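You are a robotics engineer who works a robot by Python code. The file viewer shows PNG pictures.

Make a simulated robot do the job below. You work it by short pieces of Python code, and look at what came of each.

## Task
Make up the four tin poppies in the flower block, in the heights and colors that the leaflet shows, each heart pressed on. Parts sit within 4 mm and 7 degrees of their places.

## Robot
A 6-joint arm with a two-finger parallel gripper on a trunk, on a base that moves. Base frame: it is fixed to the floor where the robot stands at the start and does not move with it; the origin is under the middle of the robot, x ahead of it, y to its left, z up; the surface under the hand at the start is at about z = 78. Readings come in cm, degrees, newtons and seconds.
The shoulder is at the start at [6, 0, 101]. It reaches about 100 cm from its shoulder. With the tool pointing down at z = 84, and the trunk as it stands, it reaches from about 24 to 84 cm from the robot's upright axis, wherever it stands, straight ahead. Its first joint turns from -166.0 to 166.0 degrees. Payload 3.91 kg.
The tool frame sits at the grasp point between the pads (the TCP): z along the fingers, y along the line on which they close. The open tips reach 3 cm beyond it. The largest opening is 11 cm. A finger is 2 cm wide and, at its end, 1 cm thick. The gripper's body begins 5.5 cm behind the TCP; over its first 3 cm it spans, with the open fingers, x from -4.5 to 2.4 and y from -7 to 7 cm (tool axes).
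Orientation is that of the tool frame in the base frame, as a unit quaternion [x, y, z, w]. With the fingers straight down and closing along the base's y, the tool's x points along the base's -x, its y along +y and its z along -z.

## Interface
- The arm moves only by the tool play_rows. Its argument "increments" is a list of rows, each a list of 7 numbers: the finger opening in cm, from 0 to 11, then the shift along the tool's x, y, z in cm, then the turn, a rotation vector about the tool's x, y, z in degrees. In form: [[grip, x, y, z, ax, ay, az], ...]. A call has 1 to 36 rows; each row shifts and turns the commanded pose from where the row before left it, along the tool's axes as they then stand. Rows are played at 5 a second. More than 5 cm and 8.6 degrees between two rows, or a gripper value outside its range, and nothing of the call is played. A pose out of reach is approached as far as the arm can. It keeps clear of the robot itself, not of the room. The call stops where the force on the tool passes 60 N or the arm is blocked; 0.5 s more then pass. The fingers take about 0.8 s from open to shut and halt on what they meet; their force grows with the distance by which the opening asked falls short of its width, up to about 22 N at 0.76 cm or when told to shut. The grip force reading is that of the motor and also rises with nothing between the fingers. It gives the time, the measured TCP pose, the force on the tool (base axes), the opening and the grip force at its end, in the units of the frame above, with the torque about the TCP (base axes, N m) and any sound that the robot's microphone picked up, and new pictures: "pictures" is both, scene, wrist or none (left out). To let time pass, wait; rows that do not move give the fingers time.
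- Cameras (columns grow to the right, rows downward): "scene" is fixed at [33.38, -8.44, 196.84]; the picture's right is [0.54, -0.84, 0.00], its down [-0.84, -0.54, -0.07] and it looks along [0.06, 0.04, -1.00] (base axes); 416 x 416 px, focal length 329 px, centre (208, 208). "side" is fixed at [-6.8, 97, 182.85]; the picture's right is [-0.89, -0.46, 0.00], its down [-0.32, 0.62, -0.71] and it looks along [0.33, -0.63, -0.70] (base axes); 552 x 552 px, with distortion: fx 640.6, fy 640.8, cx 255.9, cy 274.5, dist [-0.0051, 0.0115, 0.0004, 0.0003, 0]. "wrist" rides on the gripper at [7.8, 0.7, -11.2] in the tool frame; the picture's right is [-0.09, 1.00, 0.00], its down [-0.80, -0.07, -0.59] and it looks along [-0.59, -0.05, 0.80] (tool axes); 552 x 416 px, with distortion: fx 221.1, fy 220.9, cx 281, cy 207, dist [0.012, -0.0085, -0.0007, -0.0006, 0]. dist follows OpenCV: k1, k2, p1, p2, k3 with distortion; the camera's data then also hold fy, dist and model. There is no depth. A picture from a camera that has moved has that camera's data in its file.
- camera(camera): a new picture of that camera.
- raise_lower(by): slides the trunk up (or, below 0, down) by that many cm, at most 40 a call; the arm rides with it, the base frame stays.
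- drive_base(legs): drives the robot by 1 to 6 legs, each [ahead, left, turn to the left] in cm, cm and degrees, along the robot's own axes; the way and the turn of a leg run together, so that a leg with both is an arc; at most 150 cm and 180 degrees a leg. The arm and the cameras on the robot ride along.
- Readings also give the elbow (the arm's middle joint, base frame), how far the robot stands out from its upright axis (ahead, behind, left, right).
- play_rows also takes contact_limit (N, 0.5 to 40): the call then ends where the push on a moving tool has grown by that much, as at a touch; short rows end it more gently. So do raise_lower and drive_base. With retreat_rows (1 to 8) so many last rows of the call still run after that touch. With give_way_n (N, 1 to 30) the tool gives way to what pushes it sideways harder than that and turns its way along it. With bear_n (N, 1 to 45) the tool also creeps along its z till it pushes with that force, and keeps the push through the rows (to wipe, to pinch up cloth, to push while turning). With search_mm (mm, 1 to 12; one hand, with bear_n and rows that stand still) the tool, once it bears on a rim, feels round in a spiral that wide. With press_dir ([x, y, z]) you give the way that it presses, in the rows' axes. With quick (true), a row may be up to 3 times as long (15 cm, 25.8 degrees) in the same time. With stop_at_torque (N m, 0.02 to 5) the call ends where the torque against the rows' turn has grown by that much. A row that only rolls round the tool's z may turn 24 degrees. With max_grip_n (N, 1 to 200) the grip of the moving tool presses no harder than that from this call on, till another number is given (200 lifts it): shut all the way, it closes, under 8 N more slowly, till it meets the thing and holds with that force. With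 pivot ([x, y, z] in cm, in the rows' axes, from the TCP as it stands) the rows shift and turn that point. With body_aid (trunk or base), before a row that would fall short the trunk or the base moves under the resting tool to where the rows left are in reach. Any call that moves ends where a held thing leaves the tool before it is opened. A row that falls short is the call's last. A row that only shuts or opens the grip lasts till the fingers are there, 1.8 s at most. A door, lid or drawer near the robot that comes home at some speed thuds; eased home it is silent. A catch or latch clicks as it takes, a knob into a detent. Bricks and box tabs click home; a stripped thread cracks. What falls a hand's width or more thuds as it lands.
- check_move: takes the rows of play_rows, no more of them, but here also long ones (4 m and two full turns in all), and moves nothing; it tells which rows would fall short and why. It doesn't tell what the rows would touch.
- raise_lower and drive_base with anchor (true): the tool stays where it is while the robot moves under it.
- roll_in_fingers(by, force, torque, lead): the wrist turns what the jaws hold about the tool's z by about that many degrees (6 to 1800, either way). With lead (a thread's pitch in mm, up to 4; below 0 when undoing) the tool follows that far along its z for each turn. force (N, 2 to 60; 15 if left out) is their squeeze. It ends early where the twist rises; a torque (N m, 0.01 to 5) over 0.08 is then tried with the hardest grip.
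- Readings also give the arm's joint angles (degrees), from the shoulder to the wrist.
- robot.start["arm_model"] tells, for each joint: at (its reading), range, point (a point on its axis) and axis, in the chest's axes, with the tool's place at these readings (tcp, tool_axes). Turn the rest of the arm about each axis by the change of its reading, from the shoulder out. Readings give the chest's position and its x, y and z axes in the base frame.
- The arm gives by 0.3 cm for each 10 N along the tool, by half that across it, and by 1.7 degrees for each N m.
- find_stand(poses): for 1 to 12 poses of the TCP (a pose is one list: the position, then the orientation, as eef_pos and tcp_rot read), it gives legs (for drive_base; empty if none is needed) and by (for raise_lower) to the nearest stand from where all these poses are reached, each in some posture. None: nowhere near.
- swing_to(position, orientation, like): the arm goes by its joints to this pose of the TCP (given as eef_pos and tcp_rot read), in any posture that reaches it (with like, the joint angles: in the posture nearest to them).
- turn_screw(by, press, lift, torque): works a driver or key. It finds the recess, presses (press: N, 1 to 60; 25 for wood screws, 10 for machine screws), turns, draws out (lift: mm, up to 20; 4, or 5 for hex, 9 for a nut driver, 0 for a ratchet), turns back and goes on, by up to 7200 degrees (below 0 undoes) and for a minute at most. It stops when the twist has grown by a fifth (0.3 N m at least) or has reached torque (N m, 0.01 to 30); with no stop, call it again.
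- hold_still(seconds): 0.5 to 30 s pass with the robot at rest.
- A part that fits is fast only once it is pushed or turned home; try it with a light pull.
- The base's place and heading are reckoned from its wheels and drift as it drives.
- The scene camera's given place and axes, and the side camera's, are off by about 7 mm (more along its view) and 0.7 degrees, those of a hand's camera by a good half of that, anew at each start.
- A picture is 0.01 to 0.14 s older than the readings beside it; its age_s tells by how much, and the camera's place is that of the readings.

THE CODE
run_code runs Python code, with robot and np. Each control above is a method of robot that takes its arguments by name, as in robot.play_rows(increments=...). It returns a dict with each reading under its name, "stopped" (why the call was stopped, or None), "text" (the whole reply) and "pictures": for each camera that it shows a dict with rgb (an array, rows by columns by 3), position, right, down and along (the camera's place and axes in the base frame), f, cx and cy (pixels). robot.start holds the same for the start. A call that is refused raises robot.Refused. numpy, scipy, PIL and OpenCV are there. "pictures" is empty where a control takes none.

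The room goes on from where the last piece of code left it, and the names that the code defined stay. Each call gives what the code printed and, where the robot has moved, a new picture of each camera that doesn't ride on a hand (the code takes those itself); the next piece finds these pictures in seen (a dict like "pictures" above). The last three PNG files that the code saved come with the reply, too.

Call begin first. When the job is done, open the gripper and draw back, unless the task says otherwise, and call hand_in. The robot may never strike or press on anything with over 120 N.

Request:
begin()

```text
The code runs in /workdir/runs/start0.
t: 0.0
eef_pos: [40.95, -0.04, 113.84]
tcp_rot: [0.0, 1.0, 0.0, 0.0]
force: [0.6, 0.4, 0.0]
torque: [-0.02, 0.03, 0.01]
opening: 10.99
gripper_force: 0.0
joint angles: [-10.6, 5.6, 0.0, 92.3, 0.0, 82.1, 10.6]
elbow: [5.21, -0.25, 144.38]
trunk travel left (down, up): [-42.5, 11.5]
robot x, y, heading: [-0.19, -0.19, -0.1]
stands out: [45.4, 28.0, 28.0, 28.0]
chest position: [0.01, -0.07, 100.99]
chest axes: [[1.0, 0.0, -0.0003], [0.0, 1.0, -0.0001], [0.0003, 0.0001, 1.0]]
at 0 s; pictures: scene, side
```

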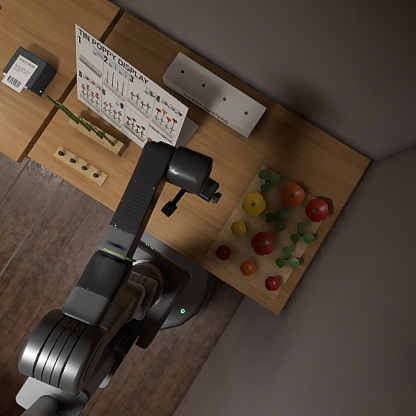

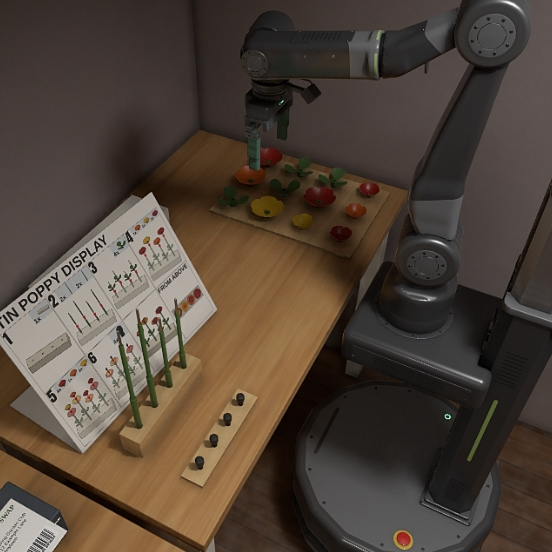

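```python
import numpy as np, cv2, json
from PIL import Image
print(robot.start.keys())
for k,v in robot.start.items():
    if k not in ('pictures','text'): print(k,v)
def save(rgb,name,s=2):
    im=Image.fromarray(rgb)
    im=im.resize((int(im.width*s),int(im.height*s)),Image.LANCZOS); im.save(name)
for c in ['scene','side','wrist']:
    r=robot.camera(camera=c)
    p=r['pictures'][c]
    print(c,{k:v for k,v in p.items() if k!='rgb'})
    save(p['rgb'],c+'.png',2.5 if c=='scene' else 2)
```

```text
dict_keys(['stopped', 'text', 't', 'eef_pos', 'tcp_rot', 'force', 'torque', 'opening', 'gripper_force', 'joint angles', 'elbow', 'trunk travel left (down, up)', 'robot x, y, heading', 'stands out', 'chest position', 'chest axes', 'pictures', 'arm_model'])
stopped None
t 0.0
eef_pos [40.95, -0.04, 113.84]
tcp_rot [0.0, 1.0, 0.0, 0.0]
force [0.6, 0.4, 0.0]
torque [-0.02, 0.03, 0.01]
opening 10.99
gripper_force 0.0
joint angles [-10.6, 5.6, 0.0, 92.3, 0.0, 82.1, 10.6]
elbow [5.21, -0.25, 144.38]
trunk travel left (down, up) [-42.5, 11.5]
robot x, y, heading [-0.19, -0.19, -0.1]
stands out [45.4, 28.0, 28.0, 28.0]
chest position [0.01, -0.07, 100.99]
chest axes [[1.0, 0.0, -0.0003], [0.0, 1.0, -0.0001], [0.0003, 0.0001, 1.0]]
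arm_model {'at': [-10.58, 5.65, 0.0, 92.27, -0.01, 82.08, 10.58], 'range': [[-164.0, 164.0], [-84.0, 118.0], [0.0, 0.0], [2.0, 152.0], [-164.0, 164.0], [-115.0, 115.0], [-172.0, 172.0]], 'point': [[5.98, -0.01, -17.99], [5.97, -0.01, 0.01], [7.22, 0.23, 12.85], [5.23, -0.15, 43.3], [15.77, 1.82, 36.76], [40.8, -0.13, 33.39], [40.81, -0.13, 26.39]], 'axis': [[0.0003, 0.0001, -1.0], [-0.1836, 0.983, 0.0], [0.0, 0.0, 0.0], [-0.1836, 0.983, 0.0], [0.9737, 0.1818, -0.1375], [-0.1836, 0.983, -0.0001], [0.0003, 0.0, -1.0]], 'slides': [False, False, False, False, False, False, False], 'tcp': [40.81, -0.13, 12.89], 'tool_axes': [[-1.0, 0.0, -0.0003], [0.0, 1.0, 0.0], [0.0003, 0.0, -1.0]]}
scene {'position': array([ 33.38,  -8.44, 196.84]), 'right': array([ 0.537 , -0.8436,  0.    ]), 'down': array([-0.8417, -0.5358, -0.0673]), 'along': array([ 0.0567,  0.0361, -0.9977]), 'f': 329.1, 'cx': 208.0, 'cy': 208.0, 'age_s': 0.047}
side {'position': array([ -6.8 ,  97.  , 182.85]), 'right': array([-0.8881, -0.4597,  0.    ]), 'down': array([-0.3218,  0.6217, -0.7141]), 'along': array([ 0.3283, -0.6342, -0.7001]), 'f': 640.6, 'cx': 255.9, 'cy': 274.5, 'fy': 640.8, 'dist': array([-0.0051,  0.0115,  0.0004,  0.0003,  0.    ]), 'model': 'radial', 'age_s': 0.046}
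wrist {'position': array([ 33.09,   0.52, 124.85]), 'right': array([ 8.770e-02,  9.961e-01, -2.000e-04]), 'down': array([ 0.8013, -0.0704,  0.594 ]), 'along': array([ 0.5917, -0.0522, -0.8044]), 'f': 221.1, 'cx': 281.0, 'cy': 207.0, 'fy': 220.9, 'dist': array([ 0.012 , -0.0085, -0.0007, -0.0006,  0.    ]), 'model': 'radial', 'age_s': 0.049}
at 0 s; pictures: scene.png, side.png, wrist.png
```

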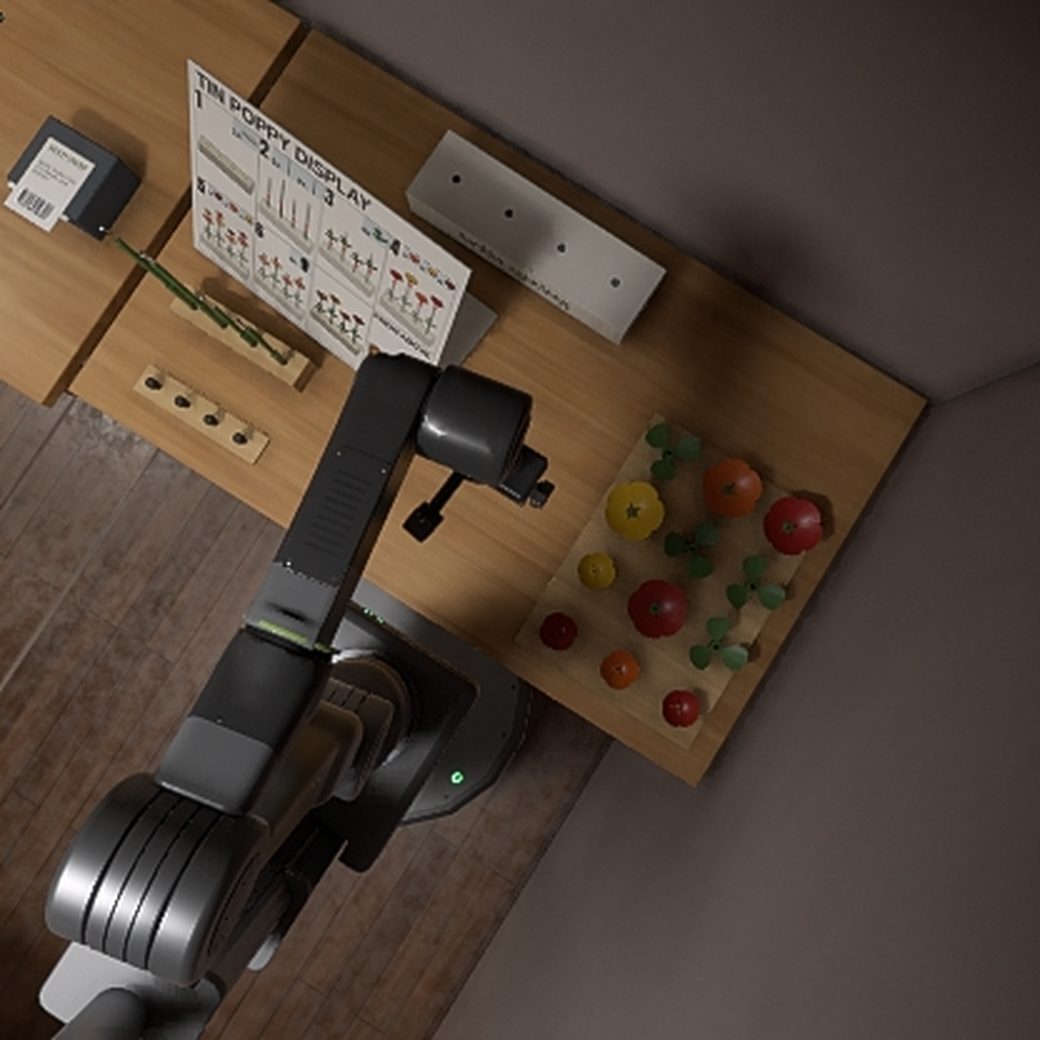

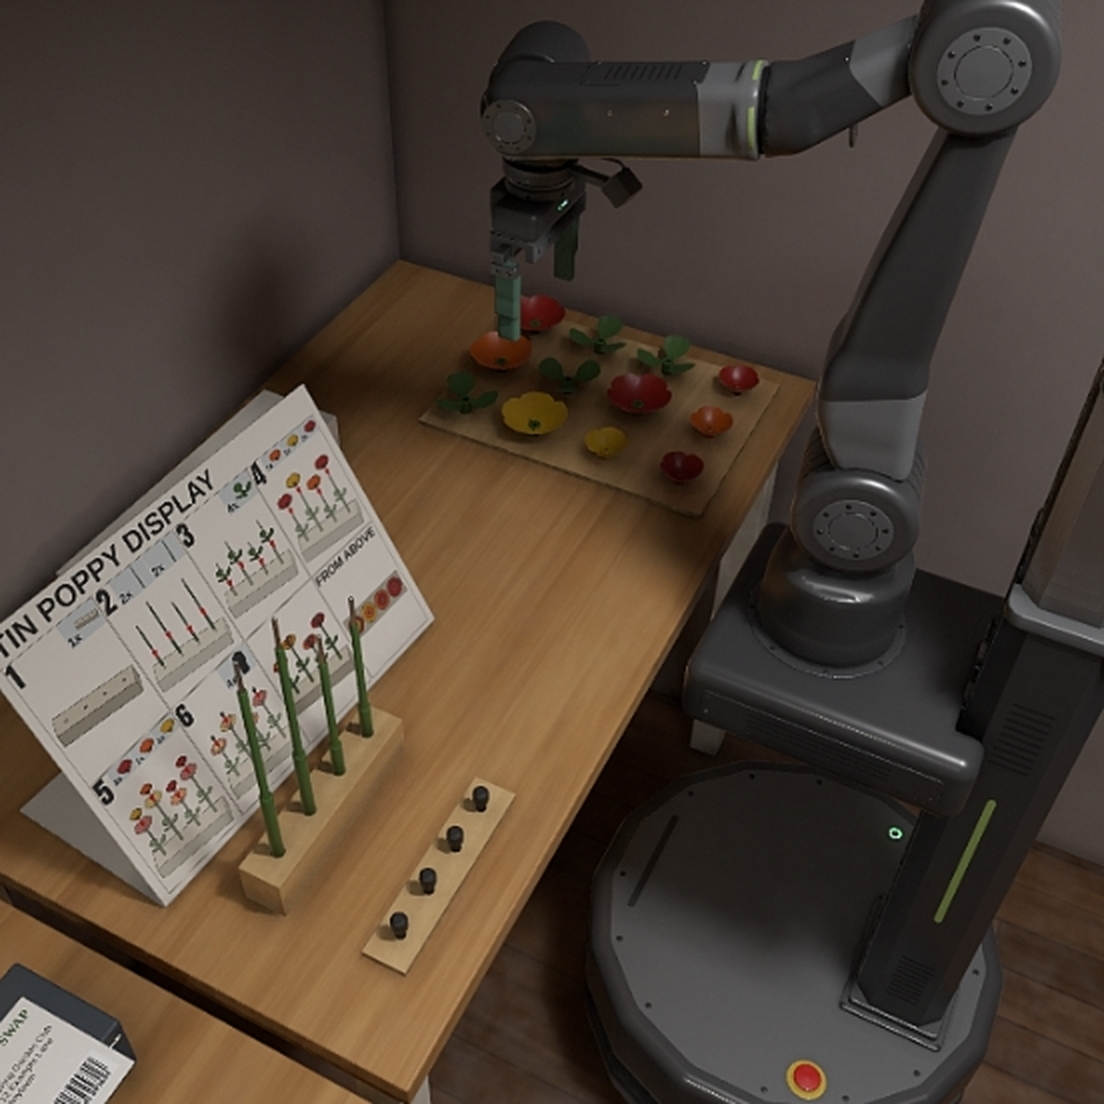

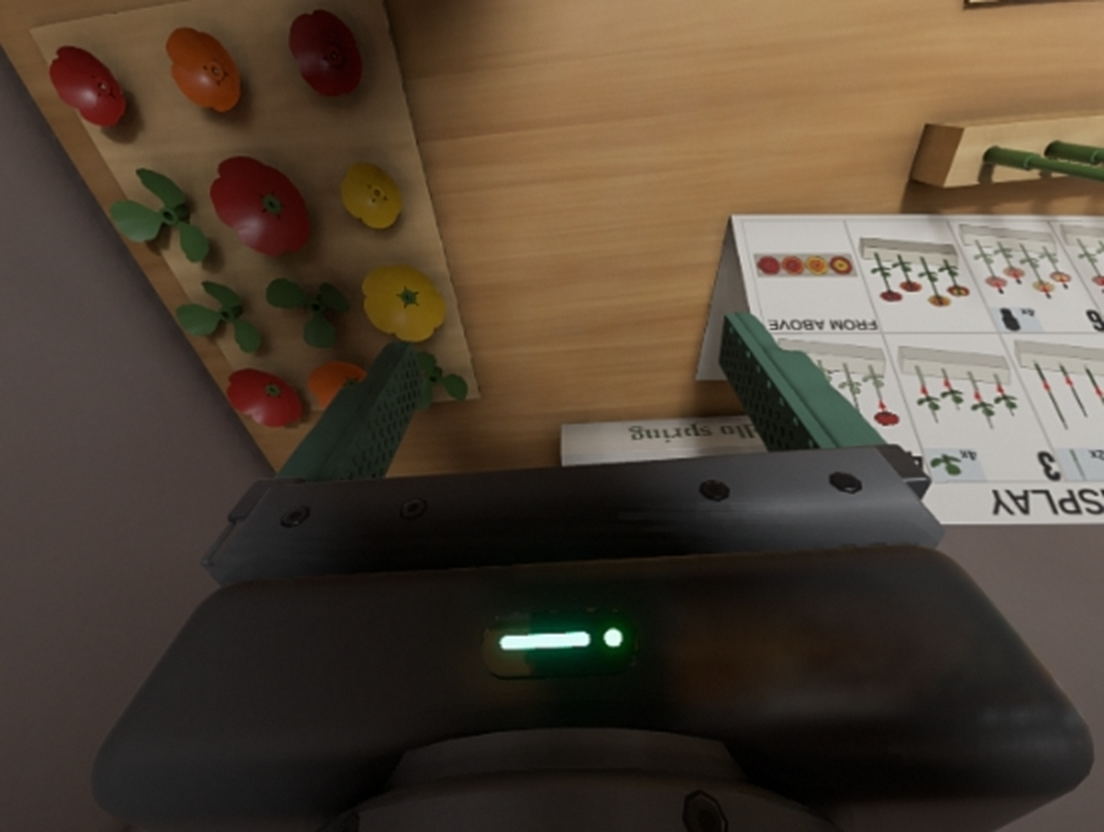

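```python
from scipy.spatial.transform import Rotation as R
np.set_printoptions(precision=2,suppress=True,linewidth=150)
def K_of(p): return np.array([[p['f'],0,p['cx']],[0,p.get('fy',p['f']),p['cy']],[0,0,1.]])
def ray(p,u,v):
    d=np.array(p.get('dist',np.zeros(5)),float)
    xy=cv2.undistortPoints(np.array([[[u,v]]],float),K_of(p),d)[0,0]
    r=np.array(p['right'])*xy[0]+np.array(p['down'])*xy[1]+np.array(p['along'])
    return np.array(p['position'],float),r/np.linalg.norm(r)
def onz(p,u,v,z):
    o,r=ray(p,u,v); return o+r*(z-o[2])/r[2]
def proj(p,P):
    P=np.atleast_2d(np.array(P,float))-np.array(p['position'])
    C=np.c_[P@p['right'],P@p['down'],P@p['along']]
    uv,_=cv2.projectPoints(C,np.zeros(3),np.zeros(3),K_of(p),np.array(p.get('dist',np.zeros(5)),float))
    return uv[:,0,:].squeeze()
def tri(obs):
    A=np.zeros((3,3));b=np.zeros(3);rs=[]
    for p,u,v in obs:
        o,r=ray(p,u,v);M=np.eye(3)-np.outer(r,r);A+=M;b+=M@o;rs.append((o,M))
    X=np.linalg.solve(A,b)
    return X,[float(np.linalg.norm(M@(X-o)).round(2)) for o,M in rs]
def cam(c): return robot.camera(camera=c)['pictures'][c]
S0=cam('scene');D0=cam('side');W0=cam('wrist')
for n,(u,v),z in [('block tl',(449,130),83),('block tr',(666,270),83),('block br',(620,342),78),('block bl',(412,212),78),('h1',(457,179),83),('h2',(509,213),83),('h3',(561,247),83),('h4',(615,283),83),('mat',(658,414),78),('mat',(515,640),78),('mat',(690,745),78),('table corner',(930,403),78),('table corner',(697,785),78),('table corner',(68,392),78)]:
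    print(n,onz(S0,u/2.5,v/2.5,z))
for n,a,b in [('leaf top L',(189,60),None),('leaf top R',(471,268),(303,385)),('leaf bot L',(194,245),(165,905)),('heart1',(152,383),(400,922)),('heart4',(241,437),(481,796)),('stem1 top',(103,230),(236,656)),('stem4 base',(282,360),(367,735)),('yellow',(635,510),(534,420))]:
    if b: print(n,tri([(S0,a[0]/2.5,a[1]/2.5),(D0,b[0]/2,b[1]/2)]))
```

```text
block tl [81.63 34.33 83.  ]
block tr [80.88 -2.71 83.  ]
block br [70.14 -2.46 78.  ]
block bl [70.2  34.01 78.  ]
h1 [76.16 29.45 83.  ]
h2 [75.94 20.51 83.  ]
h3 [75.72 11.62 83.  ]
h4 [75.41  2.39 83.  ]
mat [ 64.05 -12.81  78.  ]
mat [ 25.2  -12.79  78.  ]
mat [ 26.07 -41.74  78.  ]
table corner [ 86.78 -45.49  78.  ]
table corner [ 21.85 -45.51  78.  ]
table corner [20.46 61.73 78.  ]
leaf top R (array([ 59.65,  15.  , 104.72]), [0.38, 0.38])
leaf bot L (array([48.58, 58.02, 78.95]), [0.06, 0.06])
heart1 (array([28.27, 50.62, 80.91]), [0.02, 0.02])
heart4 (array([28.47, 35.62, 80.61]), [0.17, 0.17])
stem1 top (array([ 40.76,  50.23, 109.35]), [0.1, 0.1])
stem4 base (array([40.78, 35.93, 83.03]), [0.13, 0.13])
yellow (array([ 49.58, -17.32,  80.88]), [0.33, 0.33])
at 0 s; pictures: none, as the robot has not moved
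```

```python
ST={'r':robot.start,'grip':11.0}
def pose():
    r=ST['r']; return np.array(r['eef_pos'],float),R.from_quat(r['tcp_rot'])
def ori(z,y):
    z=np.array(z,float);z/=np.linalg.norm(z);y=np.array(y,float);y-=z*(y@z);y/=np.linalg.norm(y)
    return R.from_matrix(np.c_[np.cross(y,z),y,z])
DOWN=ori([0,0,-1],[0,1,0])
def down(yaw=0,pitch=0):
    # yaw about base z ; pitch: fingers tipped forward (away from camera side)
    return R.from_euler('z',yaw,degrees=True)*R.from_euler('y',-pitch,degrees=True)*DOWN
def mkrows(p0,R0,p1,R1,grip,step=3.0,astep=6.0,nmin=1):
    p1=np.array(p1,float)
    rv=(R0.inv()*R1).as_rotvec()
    n=max(nmin,int(np.ceil(max(np.linalg.norm(p1-p0)/step,np.degrees(np.linalg.norm(rv))/astep))))
    rows=[];Rc=R0
    for i in range(n):
        d=Rc.inv().apply((p1-p0)/n)
        rows.append([float(grip)]+[float(x) for x in d]+[float(x) for x in np.degrees(rv/n)])
        Rc=Rc*R.from_rotvec(rv/n)
    return rows
def show(r=None):
    r=r or ST['r']
    Rm=R.from_quat(r['tcp_rot']).as_matrix()
    print('t',r['t'],'pos',r['eef_pos'],'z',Rm[:,2].round(3).tolist(),'y',Rm[:,1].round(3).tolist(),'F',r['force'],'T',r['torque'],'open',r['opening'],'gf',r['gripper_force'],'J',r['joint angles'],'stop',r['stopped'])
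def play(rows,**kw):
    r=robot.play_rows(increments=rows,**kw); ST['r']=r; ST['grip']=rows[-1][0]; return r
def goto(p1,R1=None,grip=None,step=3.0,astep=6.0,quiet=False,**kw):
    p0,R0=pose()
    if R1 is None: R1=R0
    if grip is None: grip=ST['grip']
    rows=mkrows(p0,R0,p1,R1,grip,step,astep)
    for i in range(0,len(rows),36):
        r=play(rows[i:i+36],**kw)
        if r['stopped']: print('STOPPED',r['stopped']); break
    if not quiet: show()
    return r
def chk(p1,R1):
    p0,R0=pose()
    rows=mkrows(p0,R0,p1,R1,ST['grip'],step=10,astep=15)
    return robot.check_move(increments=rows)['text']
def wview(name='w.png',s=2,crop=None,rot=True,gain=1.0):
    p=cam('wrist'); im=p['rgb']
    if gain!=1: im=np.clip(im*gain,0,255).astype(np.uint8)
    if crop: im=im[crop[1]:crop[3],crop[0]:crop[2]]
    if rot: im=im[::-1,::-1]
    save(np.ascontiguousarray(im),name,s); return p
print(chk([43,18,104],down(25,25)))
r=goto([41,14,113],down(25,25))
print(r['text'])
W1=wview()
```

```text
every row is in reach
t 1.7 pos [40.8, 13.92, 113.13] z [0.382, 0.172, -0.908] y [-0.421, 0.907, -0.005] F [-0.7, -0.1, -0.1] T [0.0, 0.03, 0.01] open 10.99 gf 0.1 J [-34.0, -1.2, 0.0, 103.9, -5.0, 52.9, 11.1] stop None
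t: 1.7
eef_pos: [40.8, 13.92, 113.13]
tcp_rot: [-0.211, 0.954, 0.044, 0.21]
force: [-0.7, -0.1, -0.1]
torque: [0.0, 0.03, 0.01]
opening: 10.99
gripper_force: 0.1
joint angles: [-34.0, -1.2, 0.0, 103.9, -5.0, 52.9, 11.1]
elbow: [1.03, -3.25, 143.93]
joints allow a turn about the tool's z of: [160.0, -180.0]
trunk travel left (down, up): [-42.5, 11.5]
robot x, y, heading: [-0.19, -0.19, -0.1]
stands out: [45.5, 28.0, 28.0, 28.0]
chest position: [-0.02, -0.06, 100.99]
chest axes: [[1.0, 0.0, 0.0], [0.0, 1.0, -0.0002], [0.0, 0.0002, 1.0]]
at 2 s; pictures: scene, side, w.png
```

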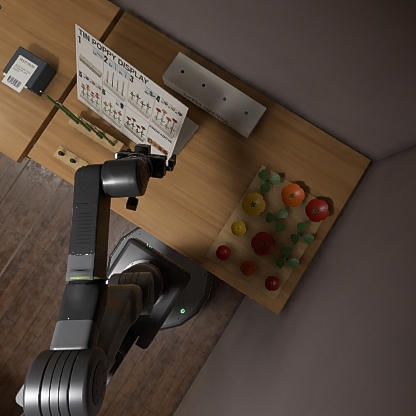

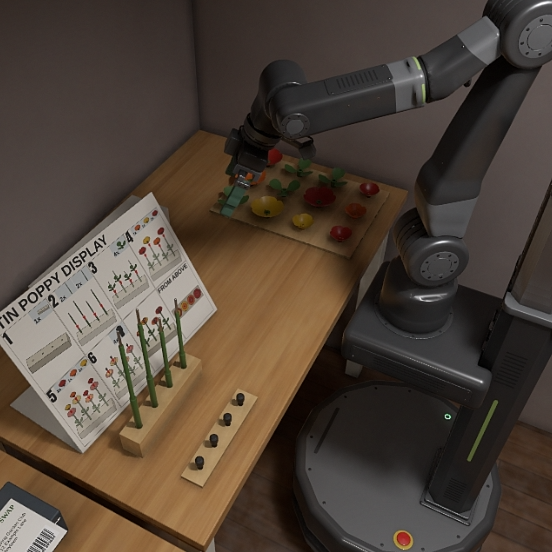

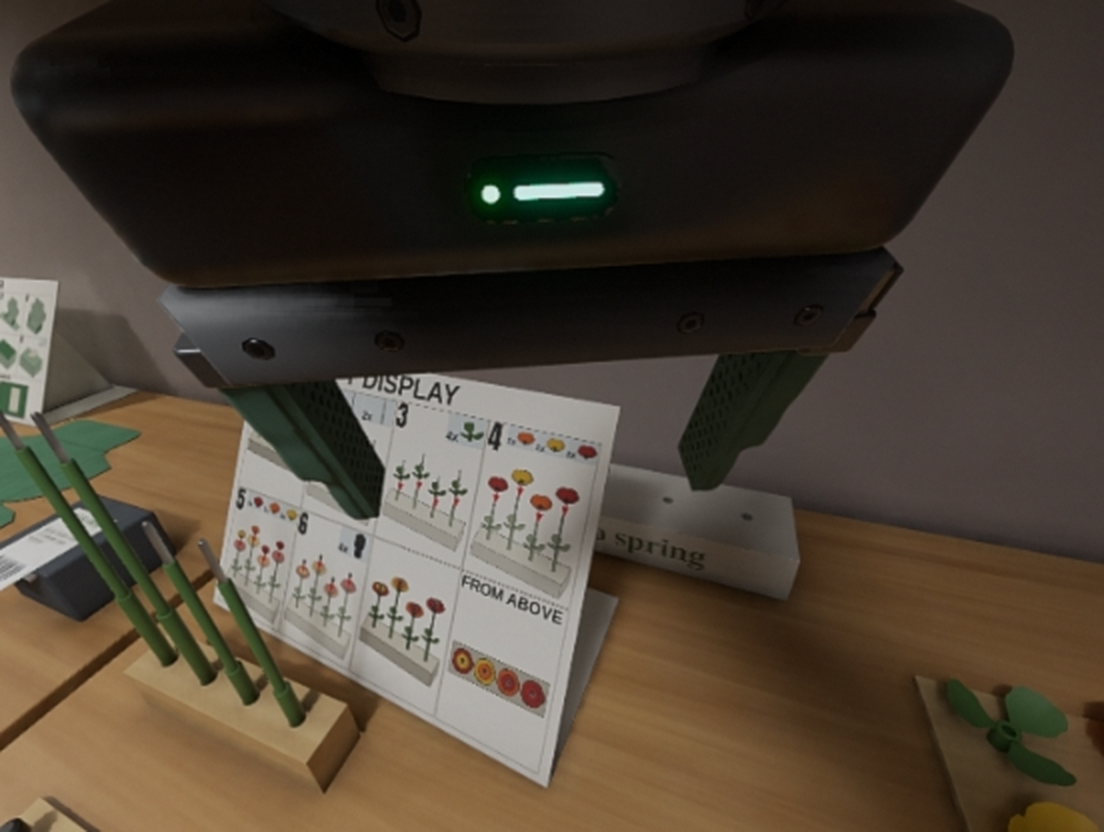

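```python
r=goto([50,22,100],down(10,40))
W2=wview('w.png',2)
save(np.ascontiguousarray(W2['rgb'][::-1,::-1][170:416,60:400]),'c.png',4)
```

```text
t 4.4 pos [50.09, 22.16, 99.83] z [0.633, 0.116, -0.765] y [-0.175, 0.985, 0.004] F [-0.6, -0.2, 0.3] T [0.0, 0.0, -0.01] open 10.99 gf 0.1 J [-33.8, 23.7, 0.0, 116.6, -82.0, 15.0, 100.5] stop None
at 4 s; pictures: scene, side, w.png, c.png
```

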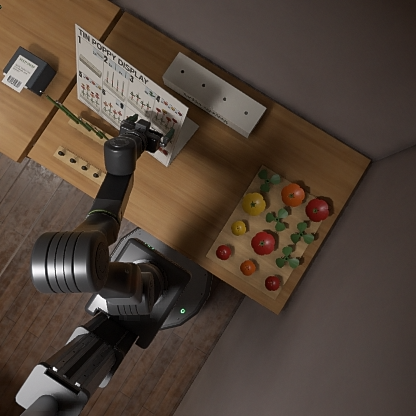

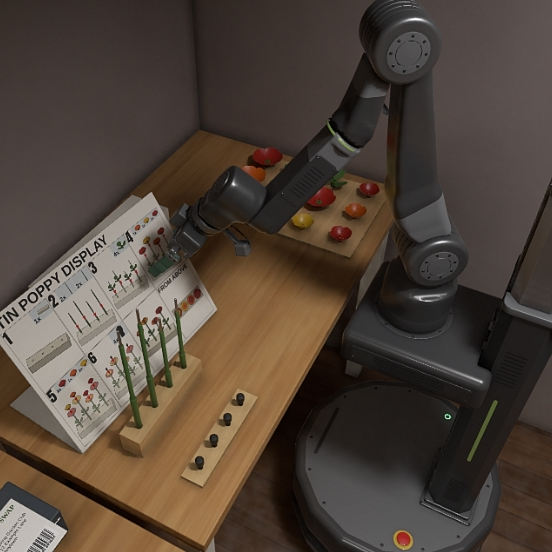

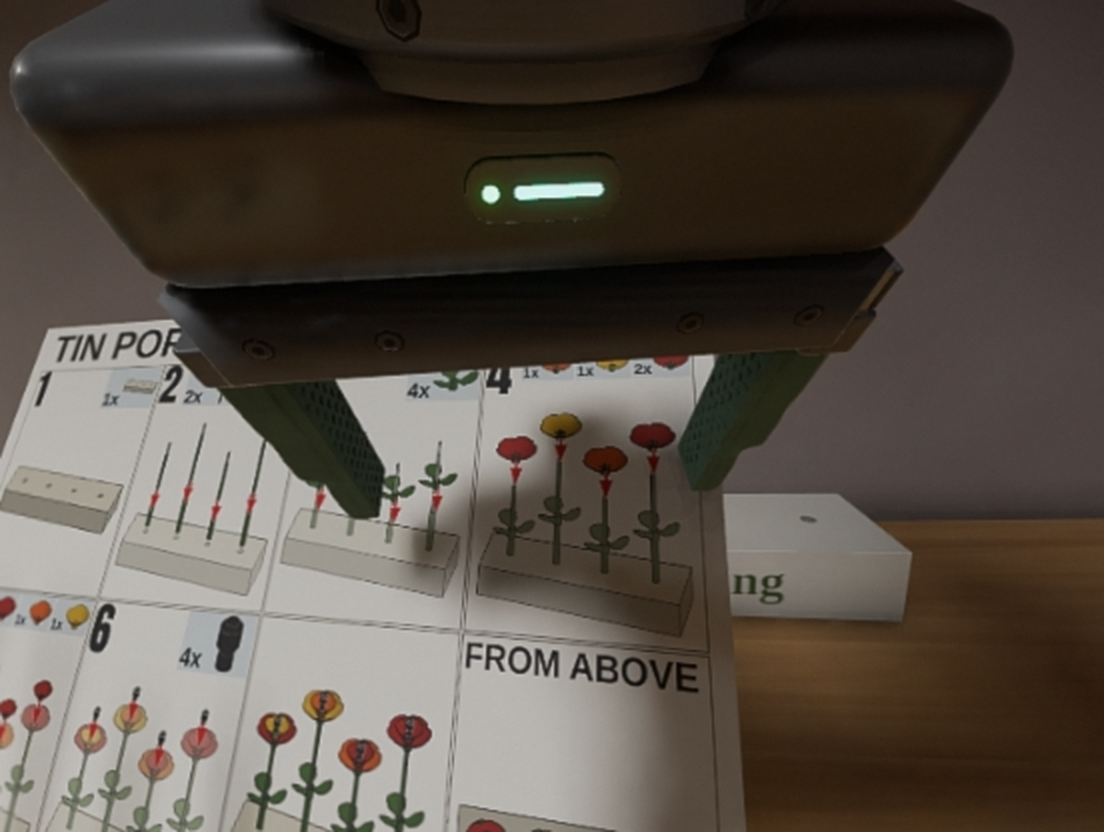

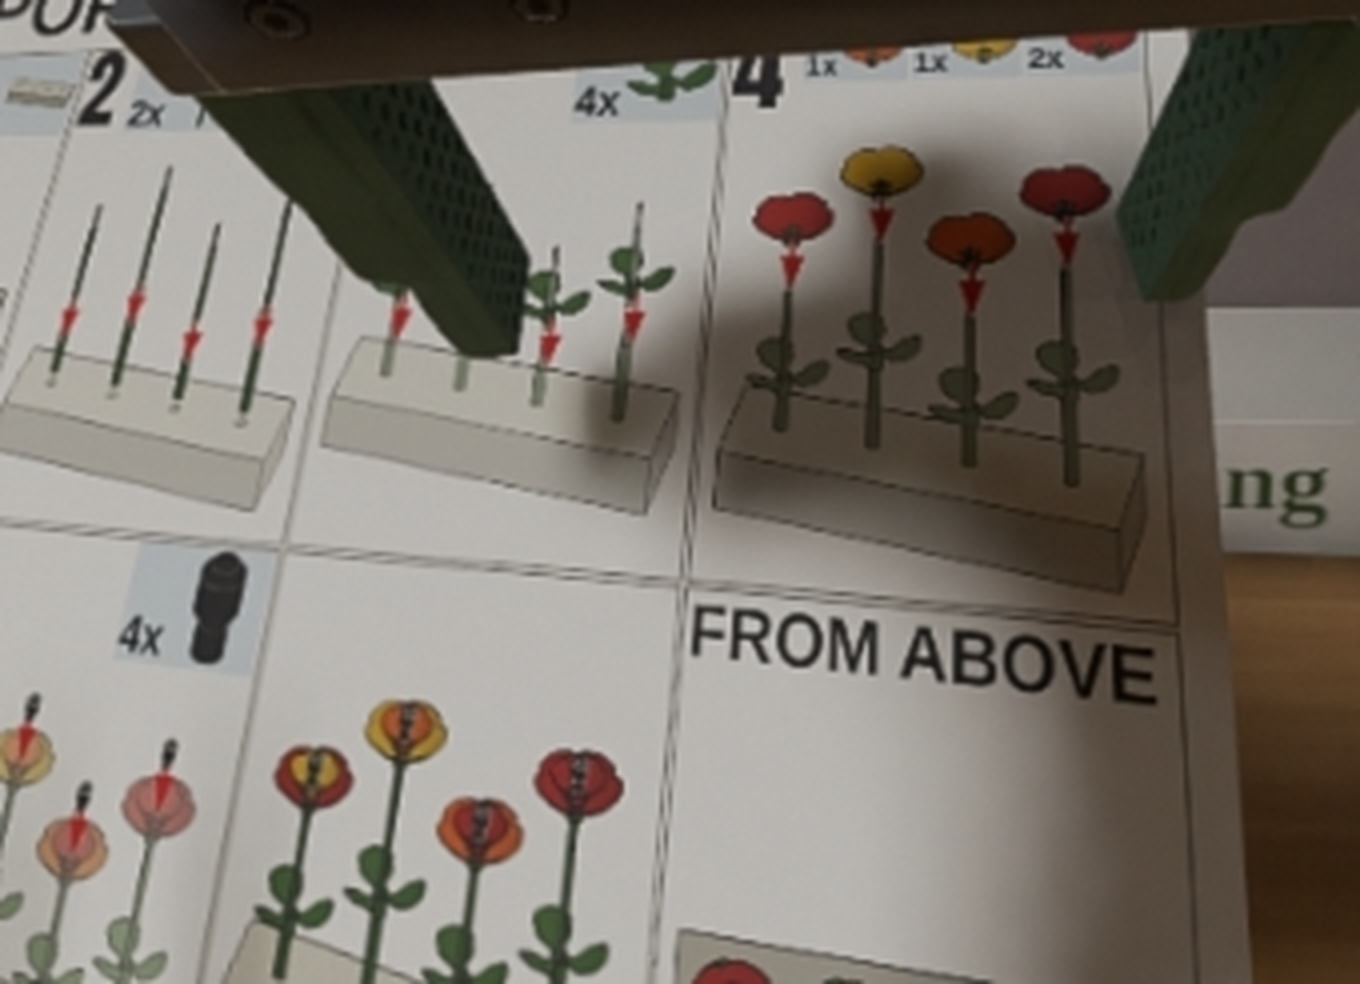

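```python
r=goto([46,22,94],down(10,30))
W3=wview('w.png',2)
save(np.ascontiguousarray(W3['rgb'][::-1,::-1][170:416,60:400]),'c.png',4)
```

```text
t 5.4 pos [46.16, 22.03, 93.99] z [0.496, 0.092, -0.864] y [-0.174, 0.985, 0.004] F [-0.1, 0.7, 0.7] T [0.03, -0.02, 0.02] open 10.99 gf 0.0 J [-37.7, 27.5, 0.0, 119.6, -68.3, 14.4, 92.2] stop None
at 5 s; pictures: scene, side, w.png, c.png
```

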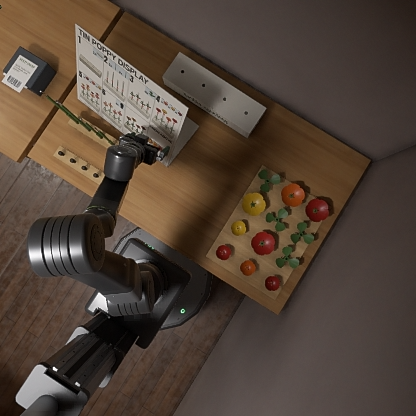

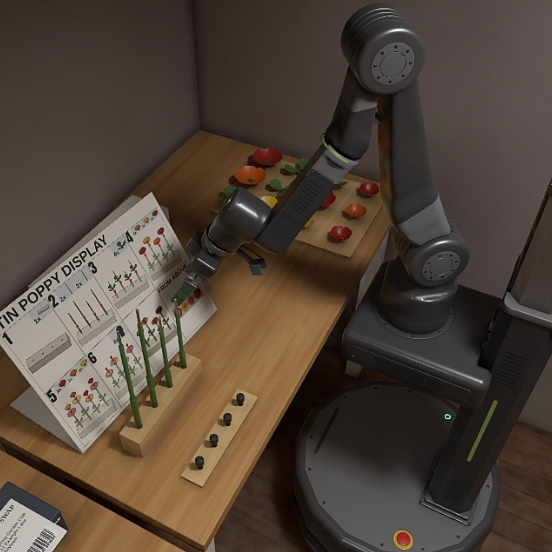

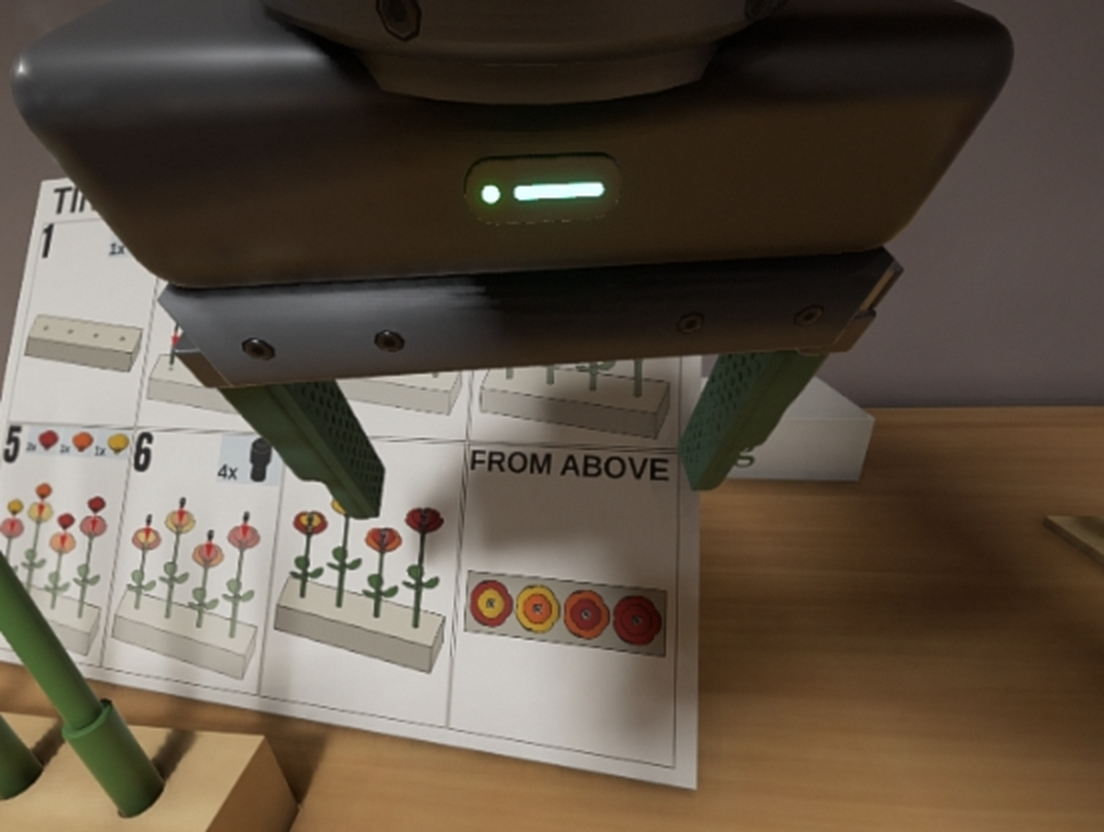

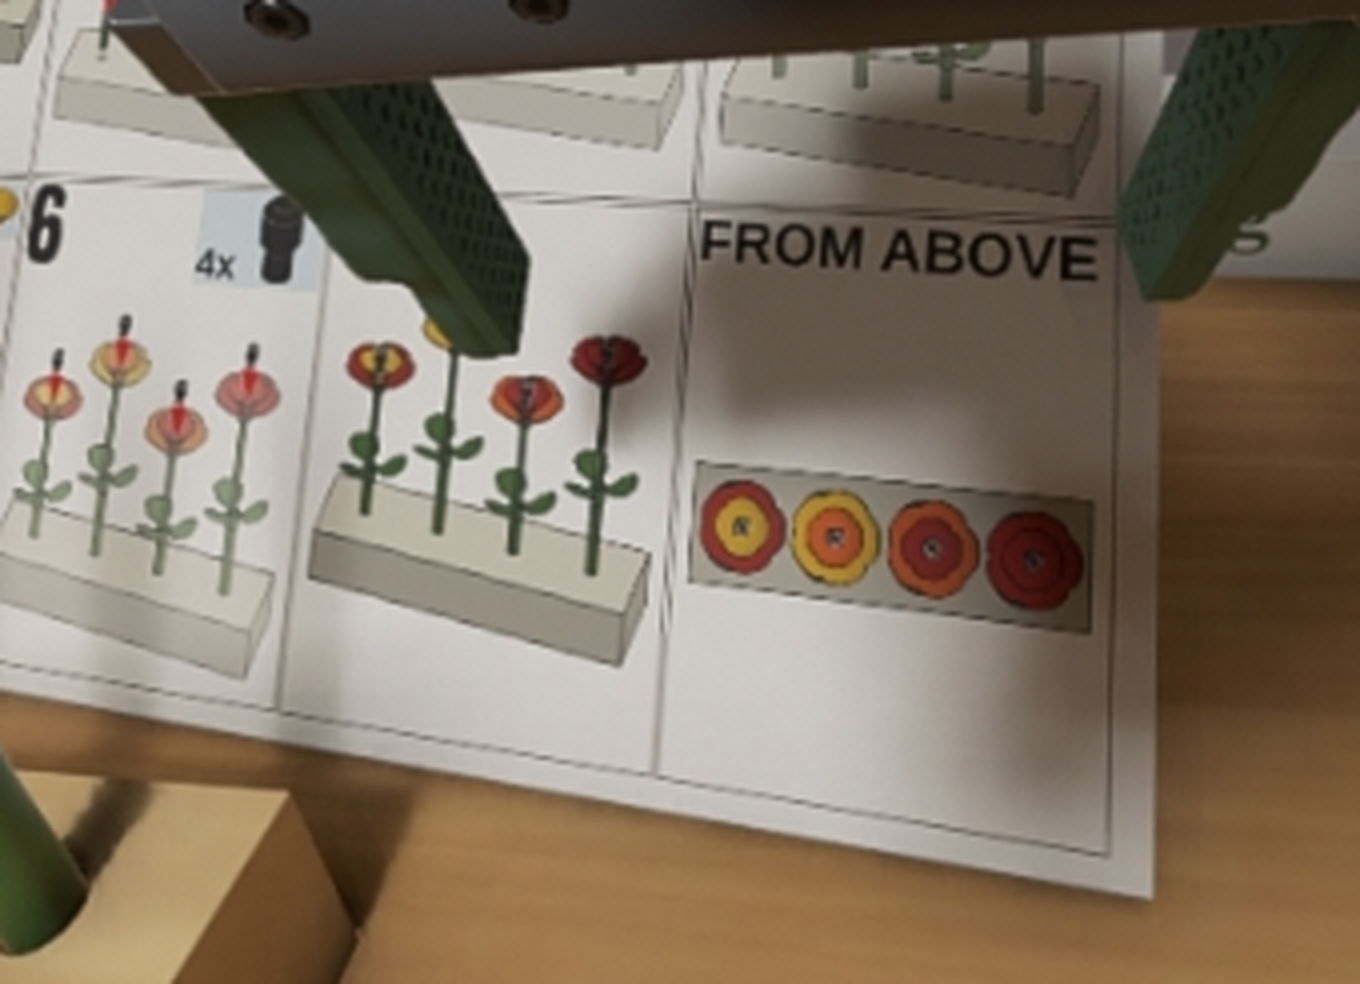

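```python
r=goto([44,10,104],down(5,15))
r=goto([42,0,110],DOWN)
r=robot.raise_lower(by=11); ST['r']=r; print(r['text'])
for P in [[76,29.5,114],[76,20.5,120],[76,2.4,120],[62,-38,82],[28,50,82],[41,50,115]]:
    print(P,chk(P,DOWN))
```

```text
t 7.2 pos [43.84, 9.96, 104.11] z [0.253, 0.019, -0.967] y [-0.09, 0.996, -0.004] F [0.4, 0.1, 0.2] T [-0.03, 0.0, 0.01] open 10.99 gf 0.1 J [-27.3, 10.8, 0.0, 106.4, -7.5, 49.4, 26.4] stop None
t 9.2 pos [42.02, 0.15, 110.08] z [0.0, 0.002, -1.0] y [0.002, 1.0, 0.002] F [-0.8, -0.8, -0.6] T [0.01, 0.01, 0.01] open 10.99 gf 0.1 J [-10.5, 8.8, 0.0, 95.2, 0.1, 75.9, 10.7] stop None
t: 11.1
eef_pos: [42.06, 0.05, 121.08]
tcp_rot: [0.001, 1.0, 0.001, 0.0]
force: [0.7, -0.5, -0.4]
torque: [0.0, 0.02, -0.02]
opening: 10.99
gripper_force: 0.1
joint angles: [-10.5, 8.9, 0.0, 95.4, 0.1, 75.7, 10.7]
elbow: [7.8, 0.29, 155.34]
trunk travel left (down, up): [-53.5, 0.5]
robot x, y, heading: [-0.19, -0.19, -0.1]
stands out: [46.5, 28.0, 28.0, 28.0]
chest position: [0.08, -0.02, 112.03]
chest axes: [[1.0, 0.0, -0.0004], [0.0, 1.0, 0.0], [0.0004, 0.0, 1.0]]
[76, 29.5, 114] every row is in reach
[76, 20.5, 120] every row is in reach
[76, 2.4, 120] every row is in reach
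[62, -38, 82] every row is in reach
[28, 50, 82] every row is in reach
[41, 50, 115] every row is in reach
at 11 s; pictures: scene, side
```

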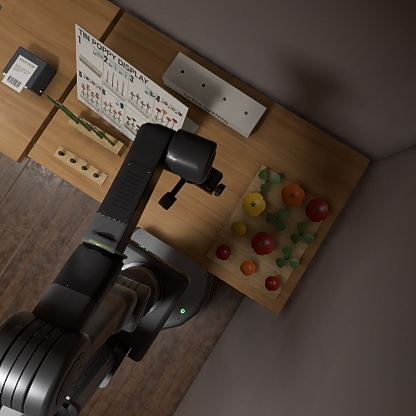

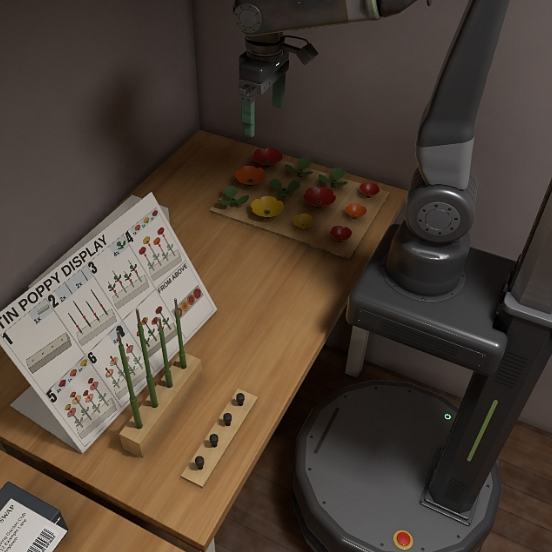

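```python
r=robot.drive_base(legs=[[0,8,0]],contact_limit=10); ST['r']=r; print(r['text'])
r=goto([48,-20,104],DOWN)
V={}
V['t1']=wview('w1.png',2)
r=goto([52,-20,92],DOWN)
V['t2']=wview('w2.png',2)
```

```text
t: 13.4
eef_pos: [41.98, 8.04, 121.18]
tcp_rot: [0.001, 1.0, 0.001, 0.001]
force: [0.6, -0.6, 0.1]
torque: [0.01, -0.01, -0.04]
opening: 10.99
gripper_force: 0.0
joint angles: [-10.5, 8.8, 0.0, 95.4, 0.1, 75.7, 10.7]
elbow: [7.67, 8.14, 155.2]
trunk travel left (down, up): [-53.5, 0.5]
robot x, y, heading: [0.26, 7.66, -0.1]
stands out: [46.5, 28.0, 28.0, 28.0]
chest position: [0.01, 7.9, 111.88]
chest axes: [[1.0, 0.0004, -0.0003], [-0.0004, 1.0, 0.0], [0.0003, 0.0, 1.0]]
t 17.0 pos [47.97, -20.21, 103.93] z [0.0, 0.002, -1.0] y [0.002, 1.0, 0.002] F [-0.2, 0.1, -0.5] T [0.01, 0.0, 0.02] open 10.99 gf 0.1 J [26.3, 38.4, 0.0, 85.6, 0.2, 56.0, -26.2] stop None
t 18.5 pos [51.93, -19.97, 91.85] z [0.0, 0.002, -1.0] y [0.002, 1.0, 0.002] F [-0.5, 0.0, -0.5] T [0.05, -0.02, 0.01] open 10.99 gf 0.1 J [24.2, 53.3, 0.0, 82.3, 0.2, 44.4, -24.2] stop None
at 18 s; pictures: scene, side, w1.png, w2.png
```

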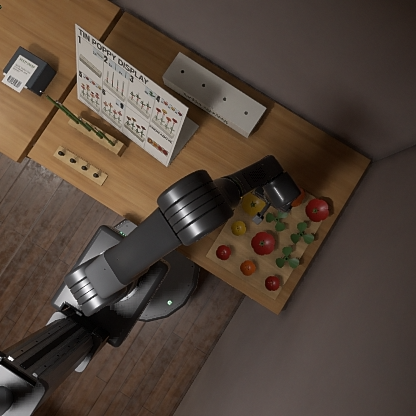

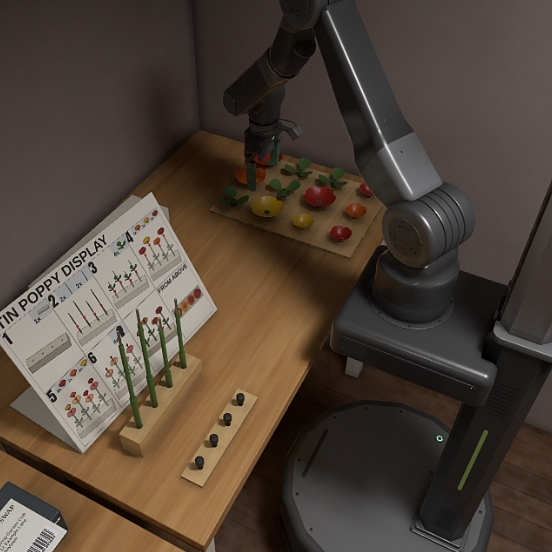

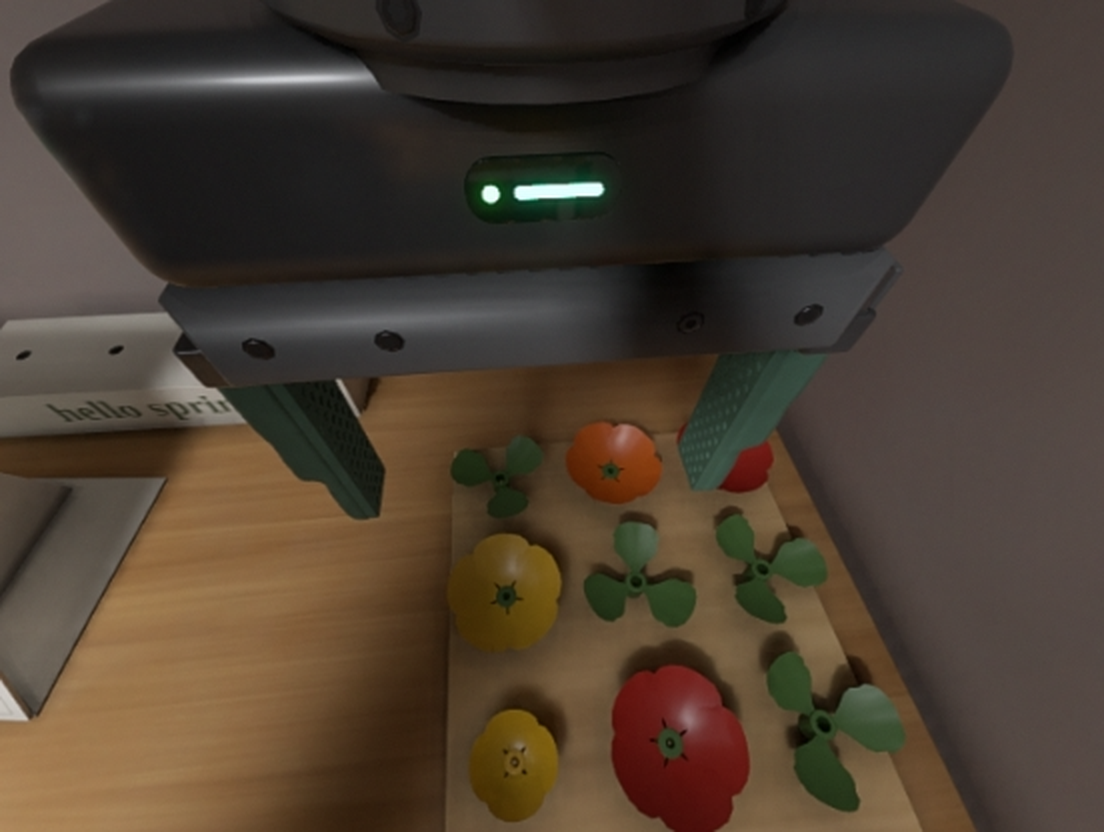

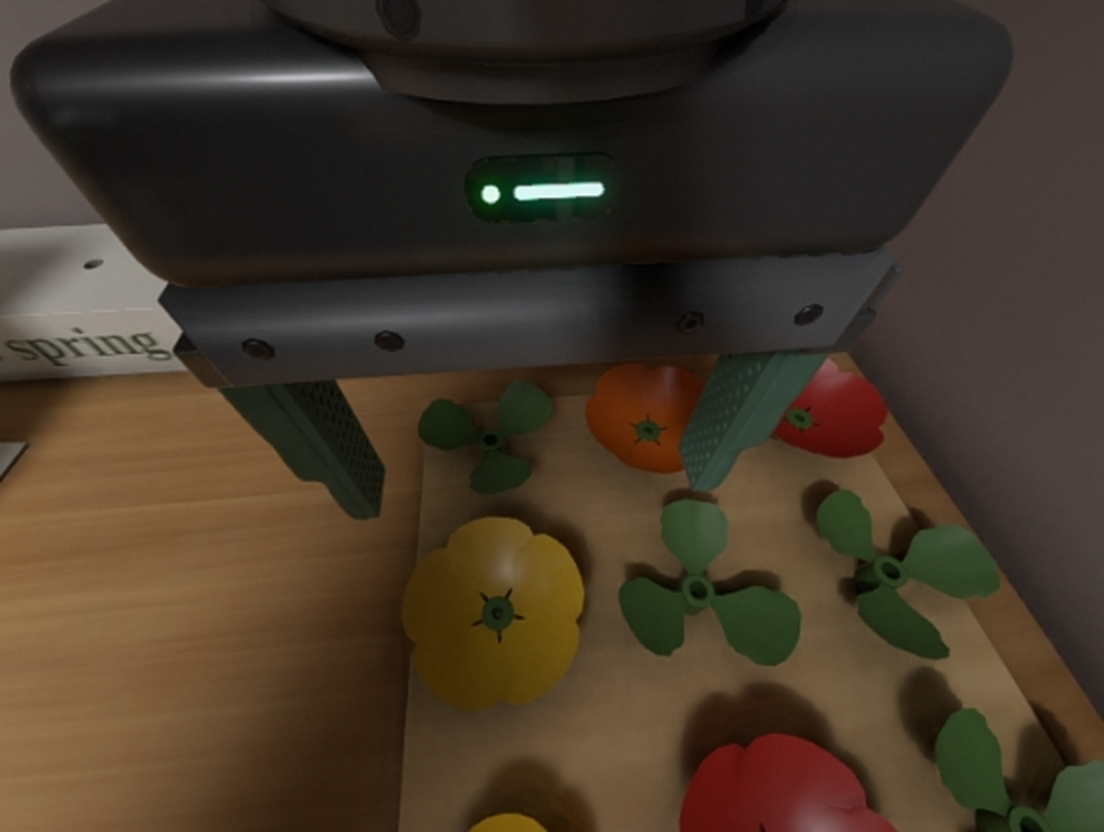

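```python
p0,R0=pose()
CMD={'p':p0.copy(),'R':DOWN*R.identity()}
CMD['R']=R0
LOG=[]
def play(rows,**kw):
    r=robot.play_rows(increments=rows,**kw); ST['r']=r; ST['grip']=rows[-1][0]
    if r['stopped'] or any(k in kw for k in ('bear_n','give_way_n','search_mm')):
        CMD['p'],CMD['R']=pose()
    else:
        for row in rows:
            CMD['p']=CMD['p']+CMD['R'].apply(row[1:4]); CMD['R']=CMD['R']*R.from_rotvec(np.radians(row[4:7]))
    pm,Rm=pose(); LOG.append((pm-CMD['p'],np.degrees((Rm*CMD['R'].inv()).as_rotvec())))
    return r
def goto(p1,R1=None,grip=None,step=3.0,astep=6.0,quiet=False,hold=0,**kw):
    p0,R0=CMD['p'],CMD['R']
    if R1 is None: R1=R0
    if grip is None: grip=ST['grip']
    rows=mkrows(p0,R0,p1,R1,grip,step,astep)+[[float(grip),0,0,0,0,0,0]]*hold
    for i in range(0,len(rows),36):
        r=play(rows[i:i+36],**kw)
        if r['stopped']: print('STOPPED',r['stopped']); break
    if not quiet: show(); print('   err',LOG[-1][0],LOG[-1][1])
    return r
def snap(key,name=None,s=2,**kw):
    r=robot.camera(camera='wrist'); p=r['pictures']['wrist']
    p['tp'],p['tR']=pose(); p['cp'],p['cR']=CMD['p'].copy(),CMD['R']; V[key]=p
    if name: save(np.ascontiguousarray(p['rgb'][::-1,::-1]),name,s)
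    return p
snap('c0')
for k,(P,Rr) in enumerate([([50,-22,96],down(-40)),([47,-26,96],down(-80)),([44,-24,96],down(-115)),([46,-16,88],down(-80,35))]):
    goto(P,Rr,hold=2); snap('c%d'%(k+1),'w%d.png'%(k+1))
print(robot.camera(camera='wrist')['text'])
```

```text
t 20.3 pos [50.08, -22.02, 96.06] z [-0.001, 0.003, -1.0] y [0.641, 0.767, 0.001] F [-0.2, 0.1, -0.9] T [-0.01, 0.01, 0.01] open 10.99 gf 0.0 J [27.0, 48.6, 0.0, 82.8, 0.1, 48.5, 12.8] stop None
   err [ 0.08 -0.02  0.06] [0.15 0.07 0.12]
t 22.3 pos [47.16, -25.98, 96.03] z [-0.001, -0.002, -1.0] y [0.984, 0.18, -0.002] F [0.1, 0.2, -0.2] T [0.0, 0.0, -0.01] open 10.99 gf 0.1 J [32.4, 48.6, 0.0, 82.9, -0.1, 48.4, 47.4] stop None
   err [0.16 0.02 0.03] [-0.09  0.07  0.39]
t 24.0 pos [44.11, -23.96, 96.03] z [-0.002, -0.001, -1.0] y [0.905, -0.425, -0.001] F [0.5, 0.3, 0.1] T [-0.02, -0.02, 0.03] open 10.99 gf 0.0 J [32.2, 45.5, 0.0, 89.6, -0.3, 44.8, 83.0] stop None
   err [0.11 0.04 0.03] [-0.06  0.1  -0.16]
t 26.5 pos [46.03, -15.85, 88.03] z [0.096, -0.568, -0.817] y [0.985, 0.174, -0.005] F [0.4, -0.7, 0.1] T [0.01, -0.02, 0.01] open 10.99 gf 0.1 J [20.4, 56.0, 0.0, 114.9, -107.4, 31.5, 164.4] stop None
   err [0.03 0.15 0.03] [-0.22  0.25  0.04]
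taken
at 26 s; pictures: scene, side, w2.png, w3.png, w4.png
```

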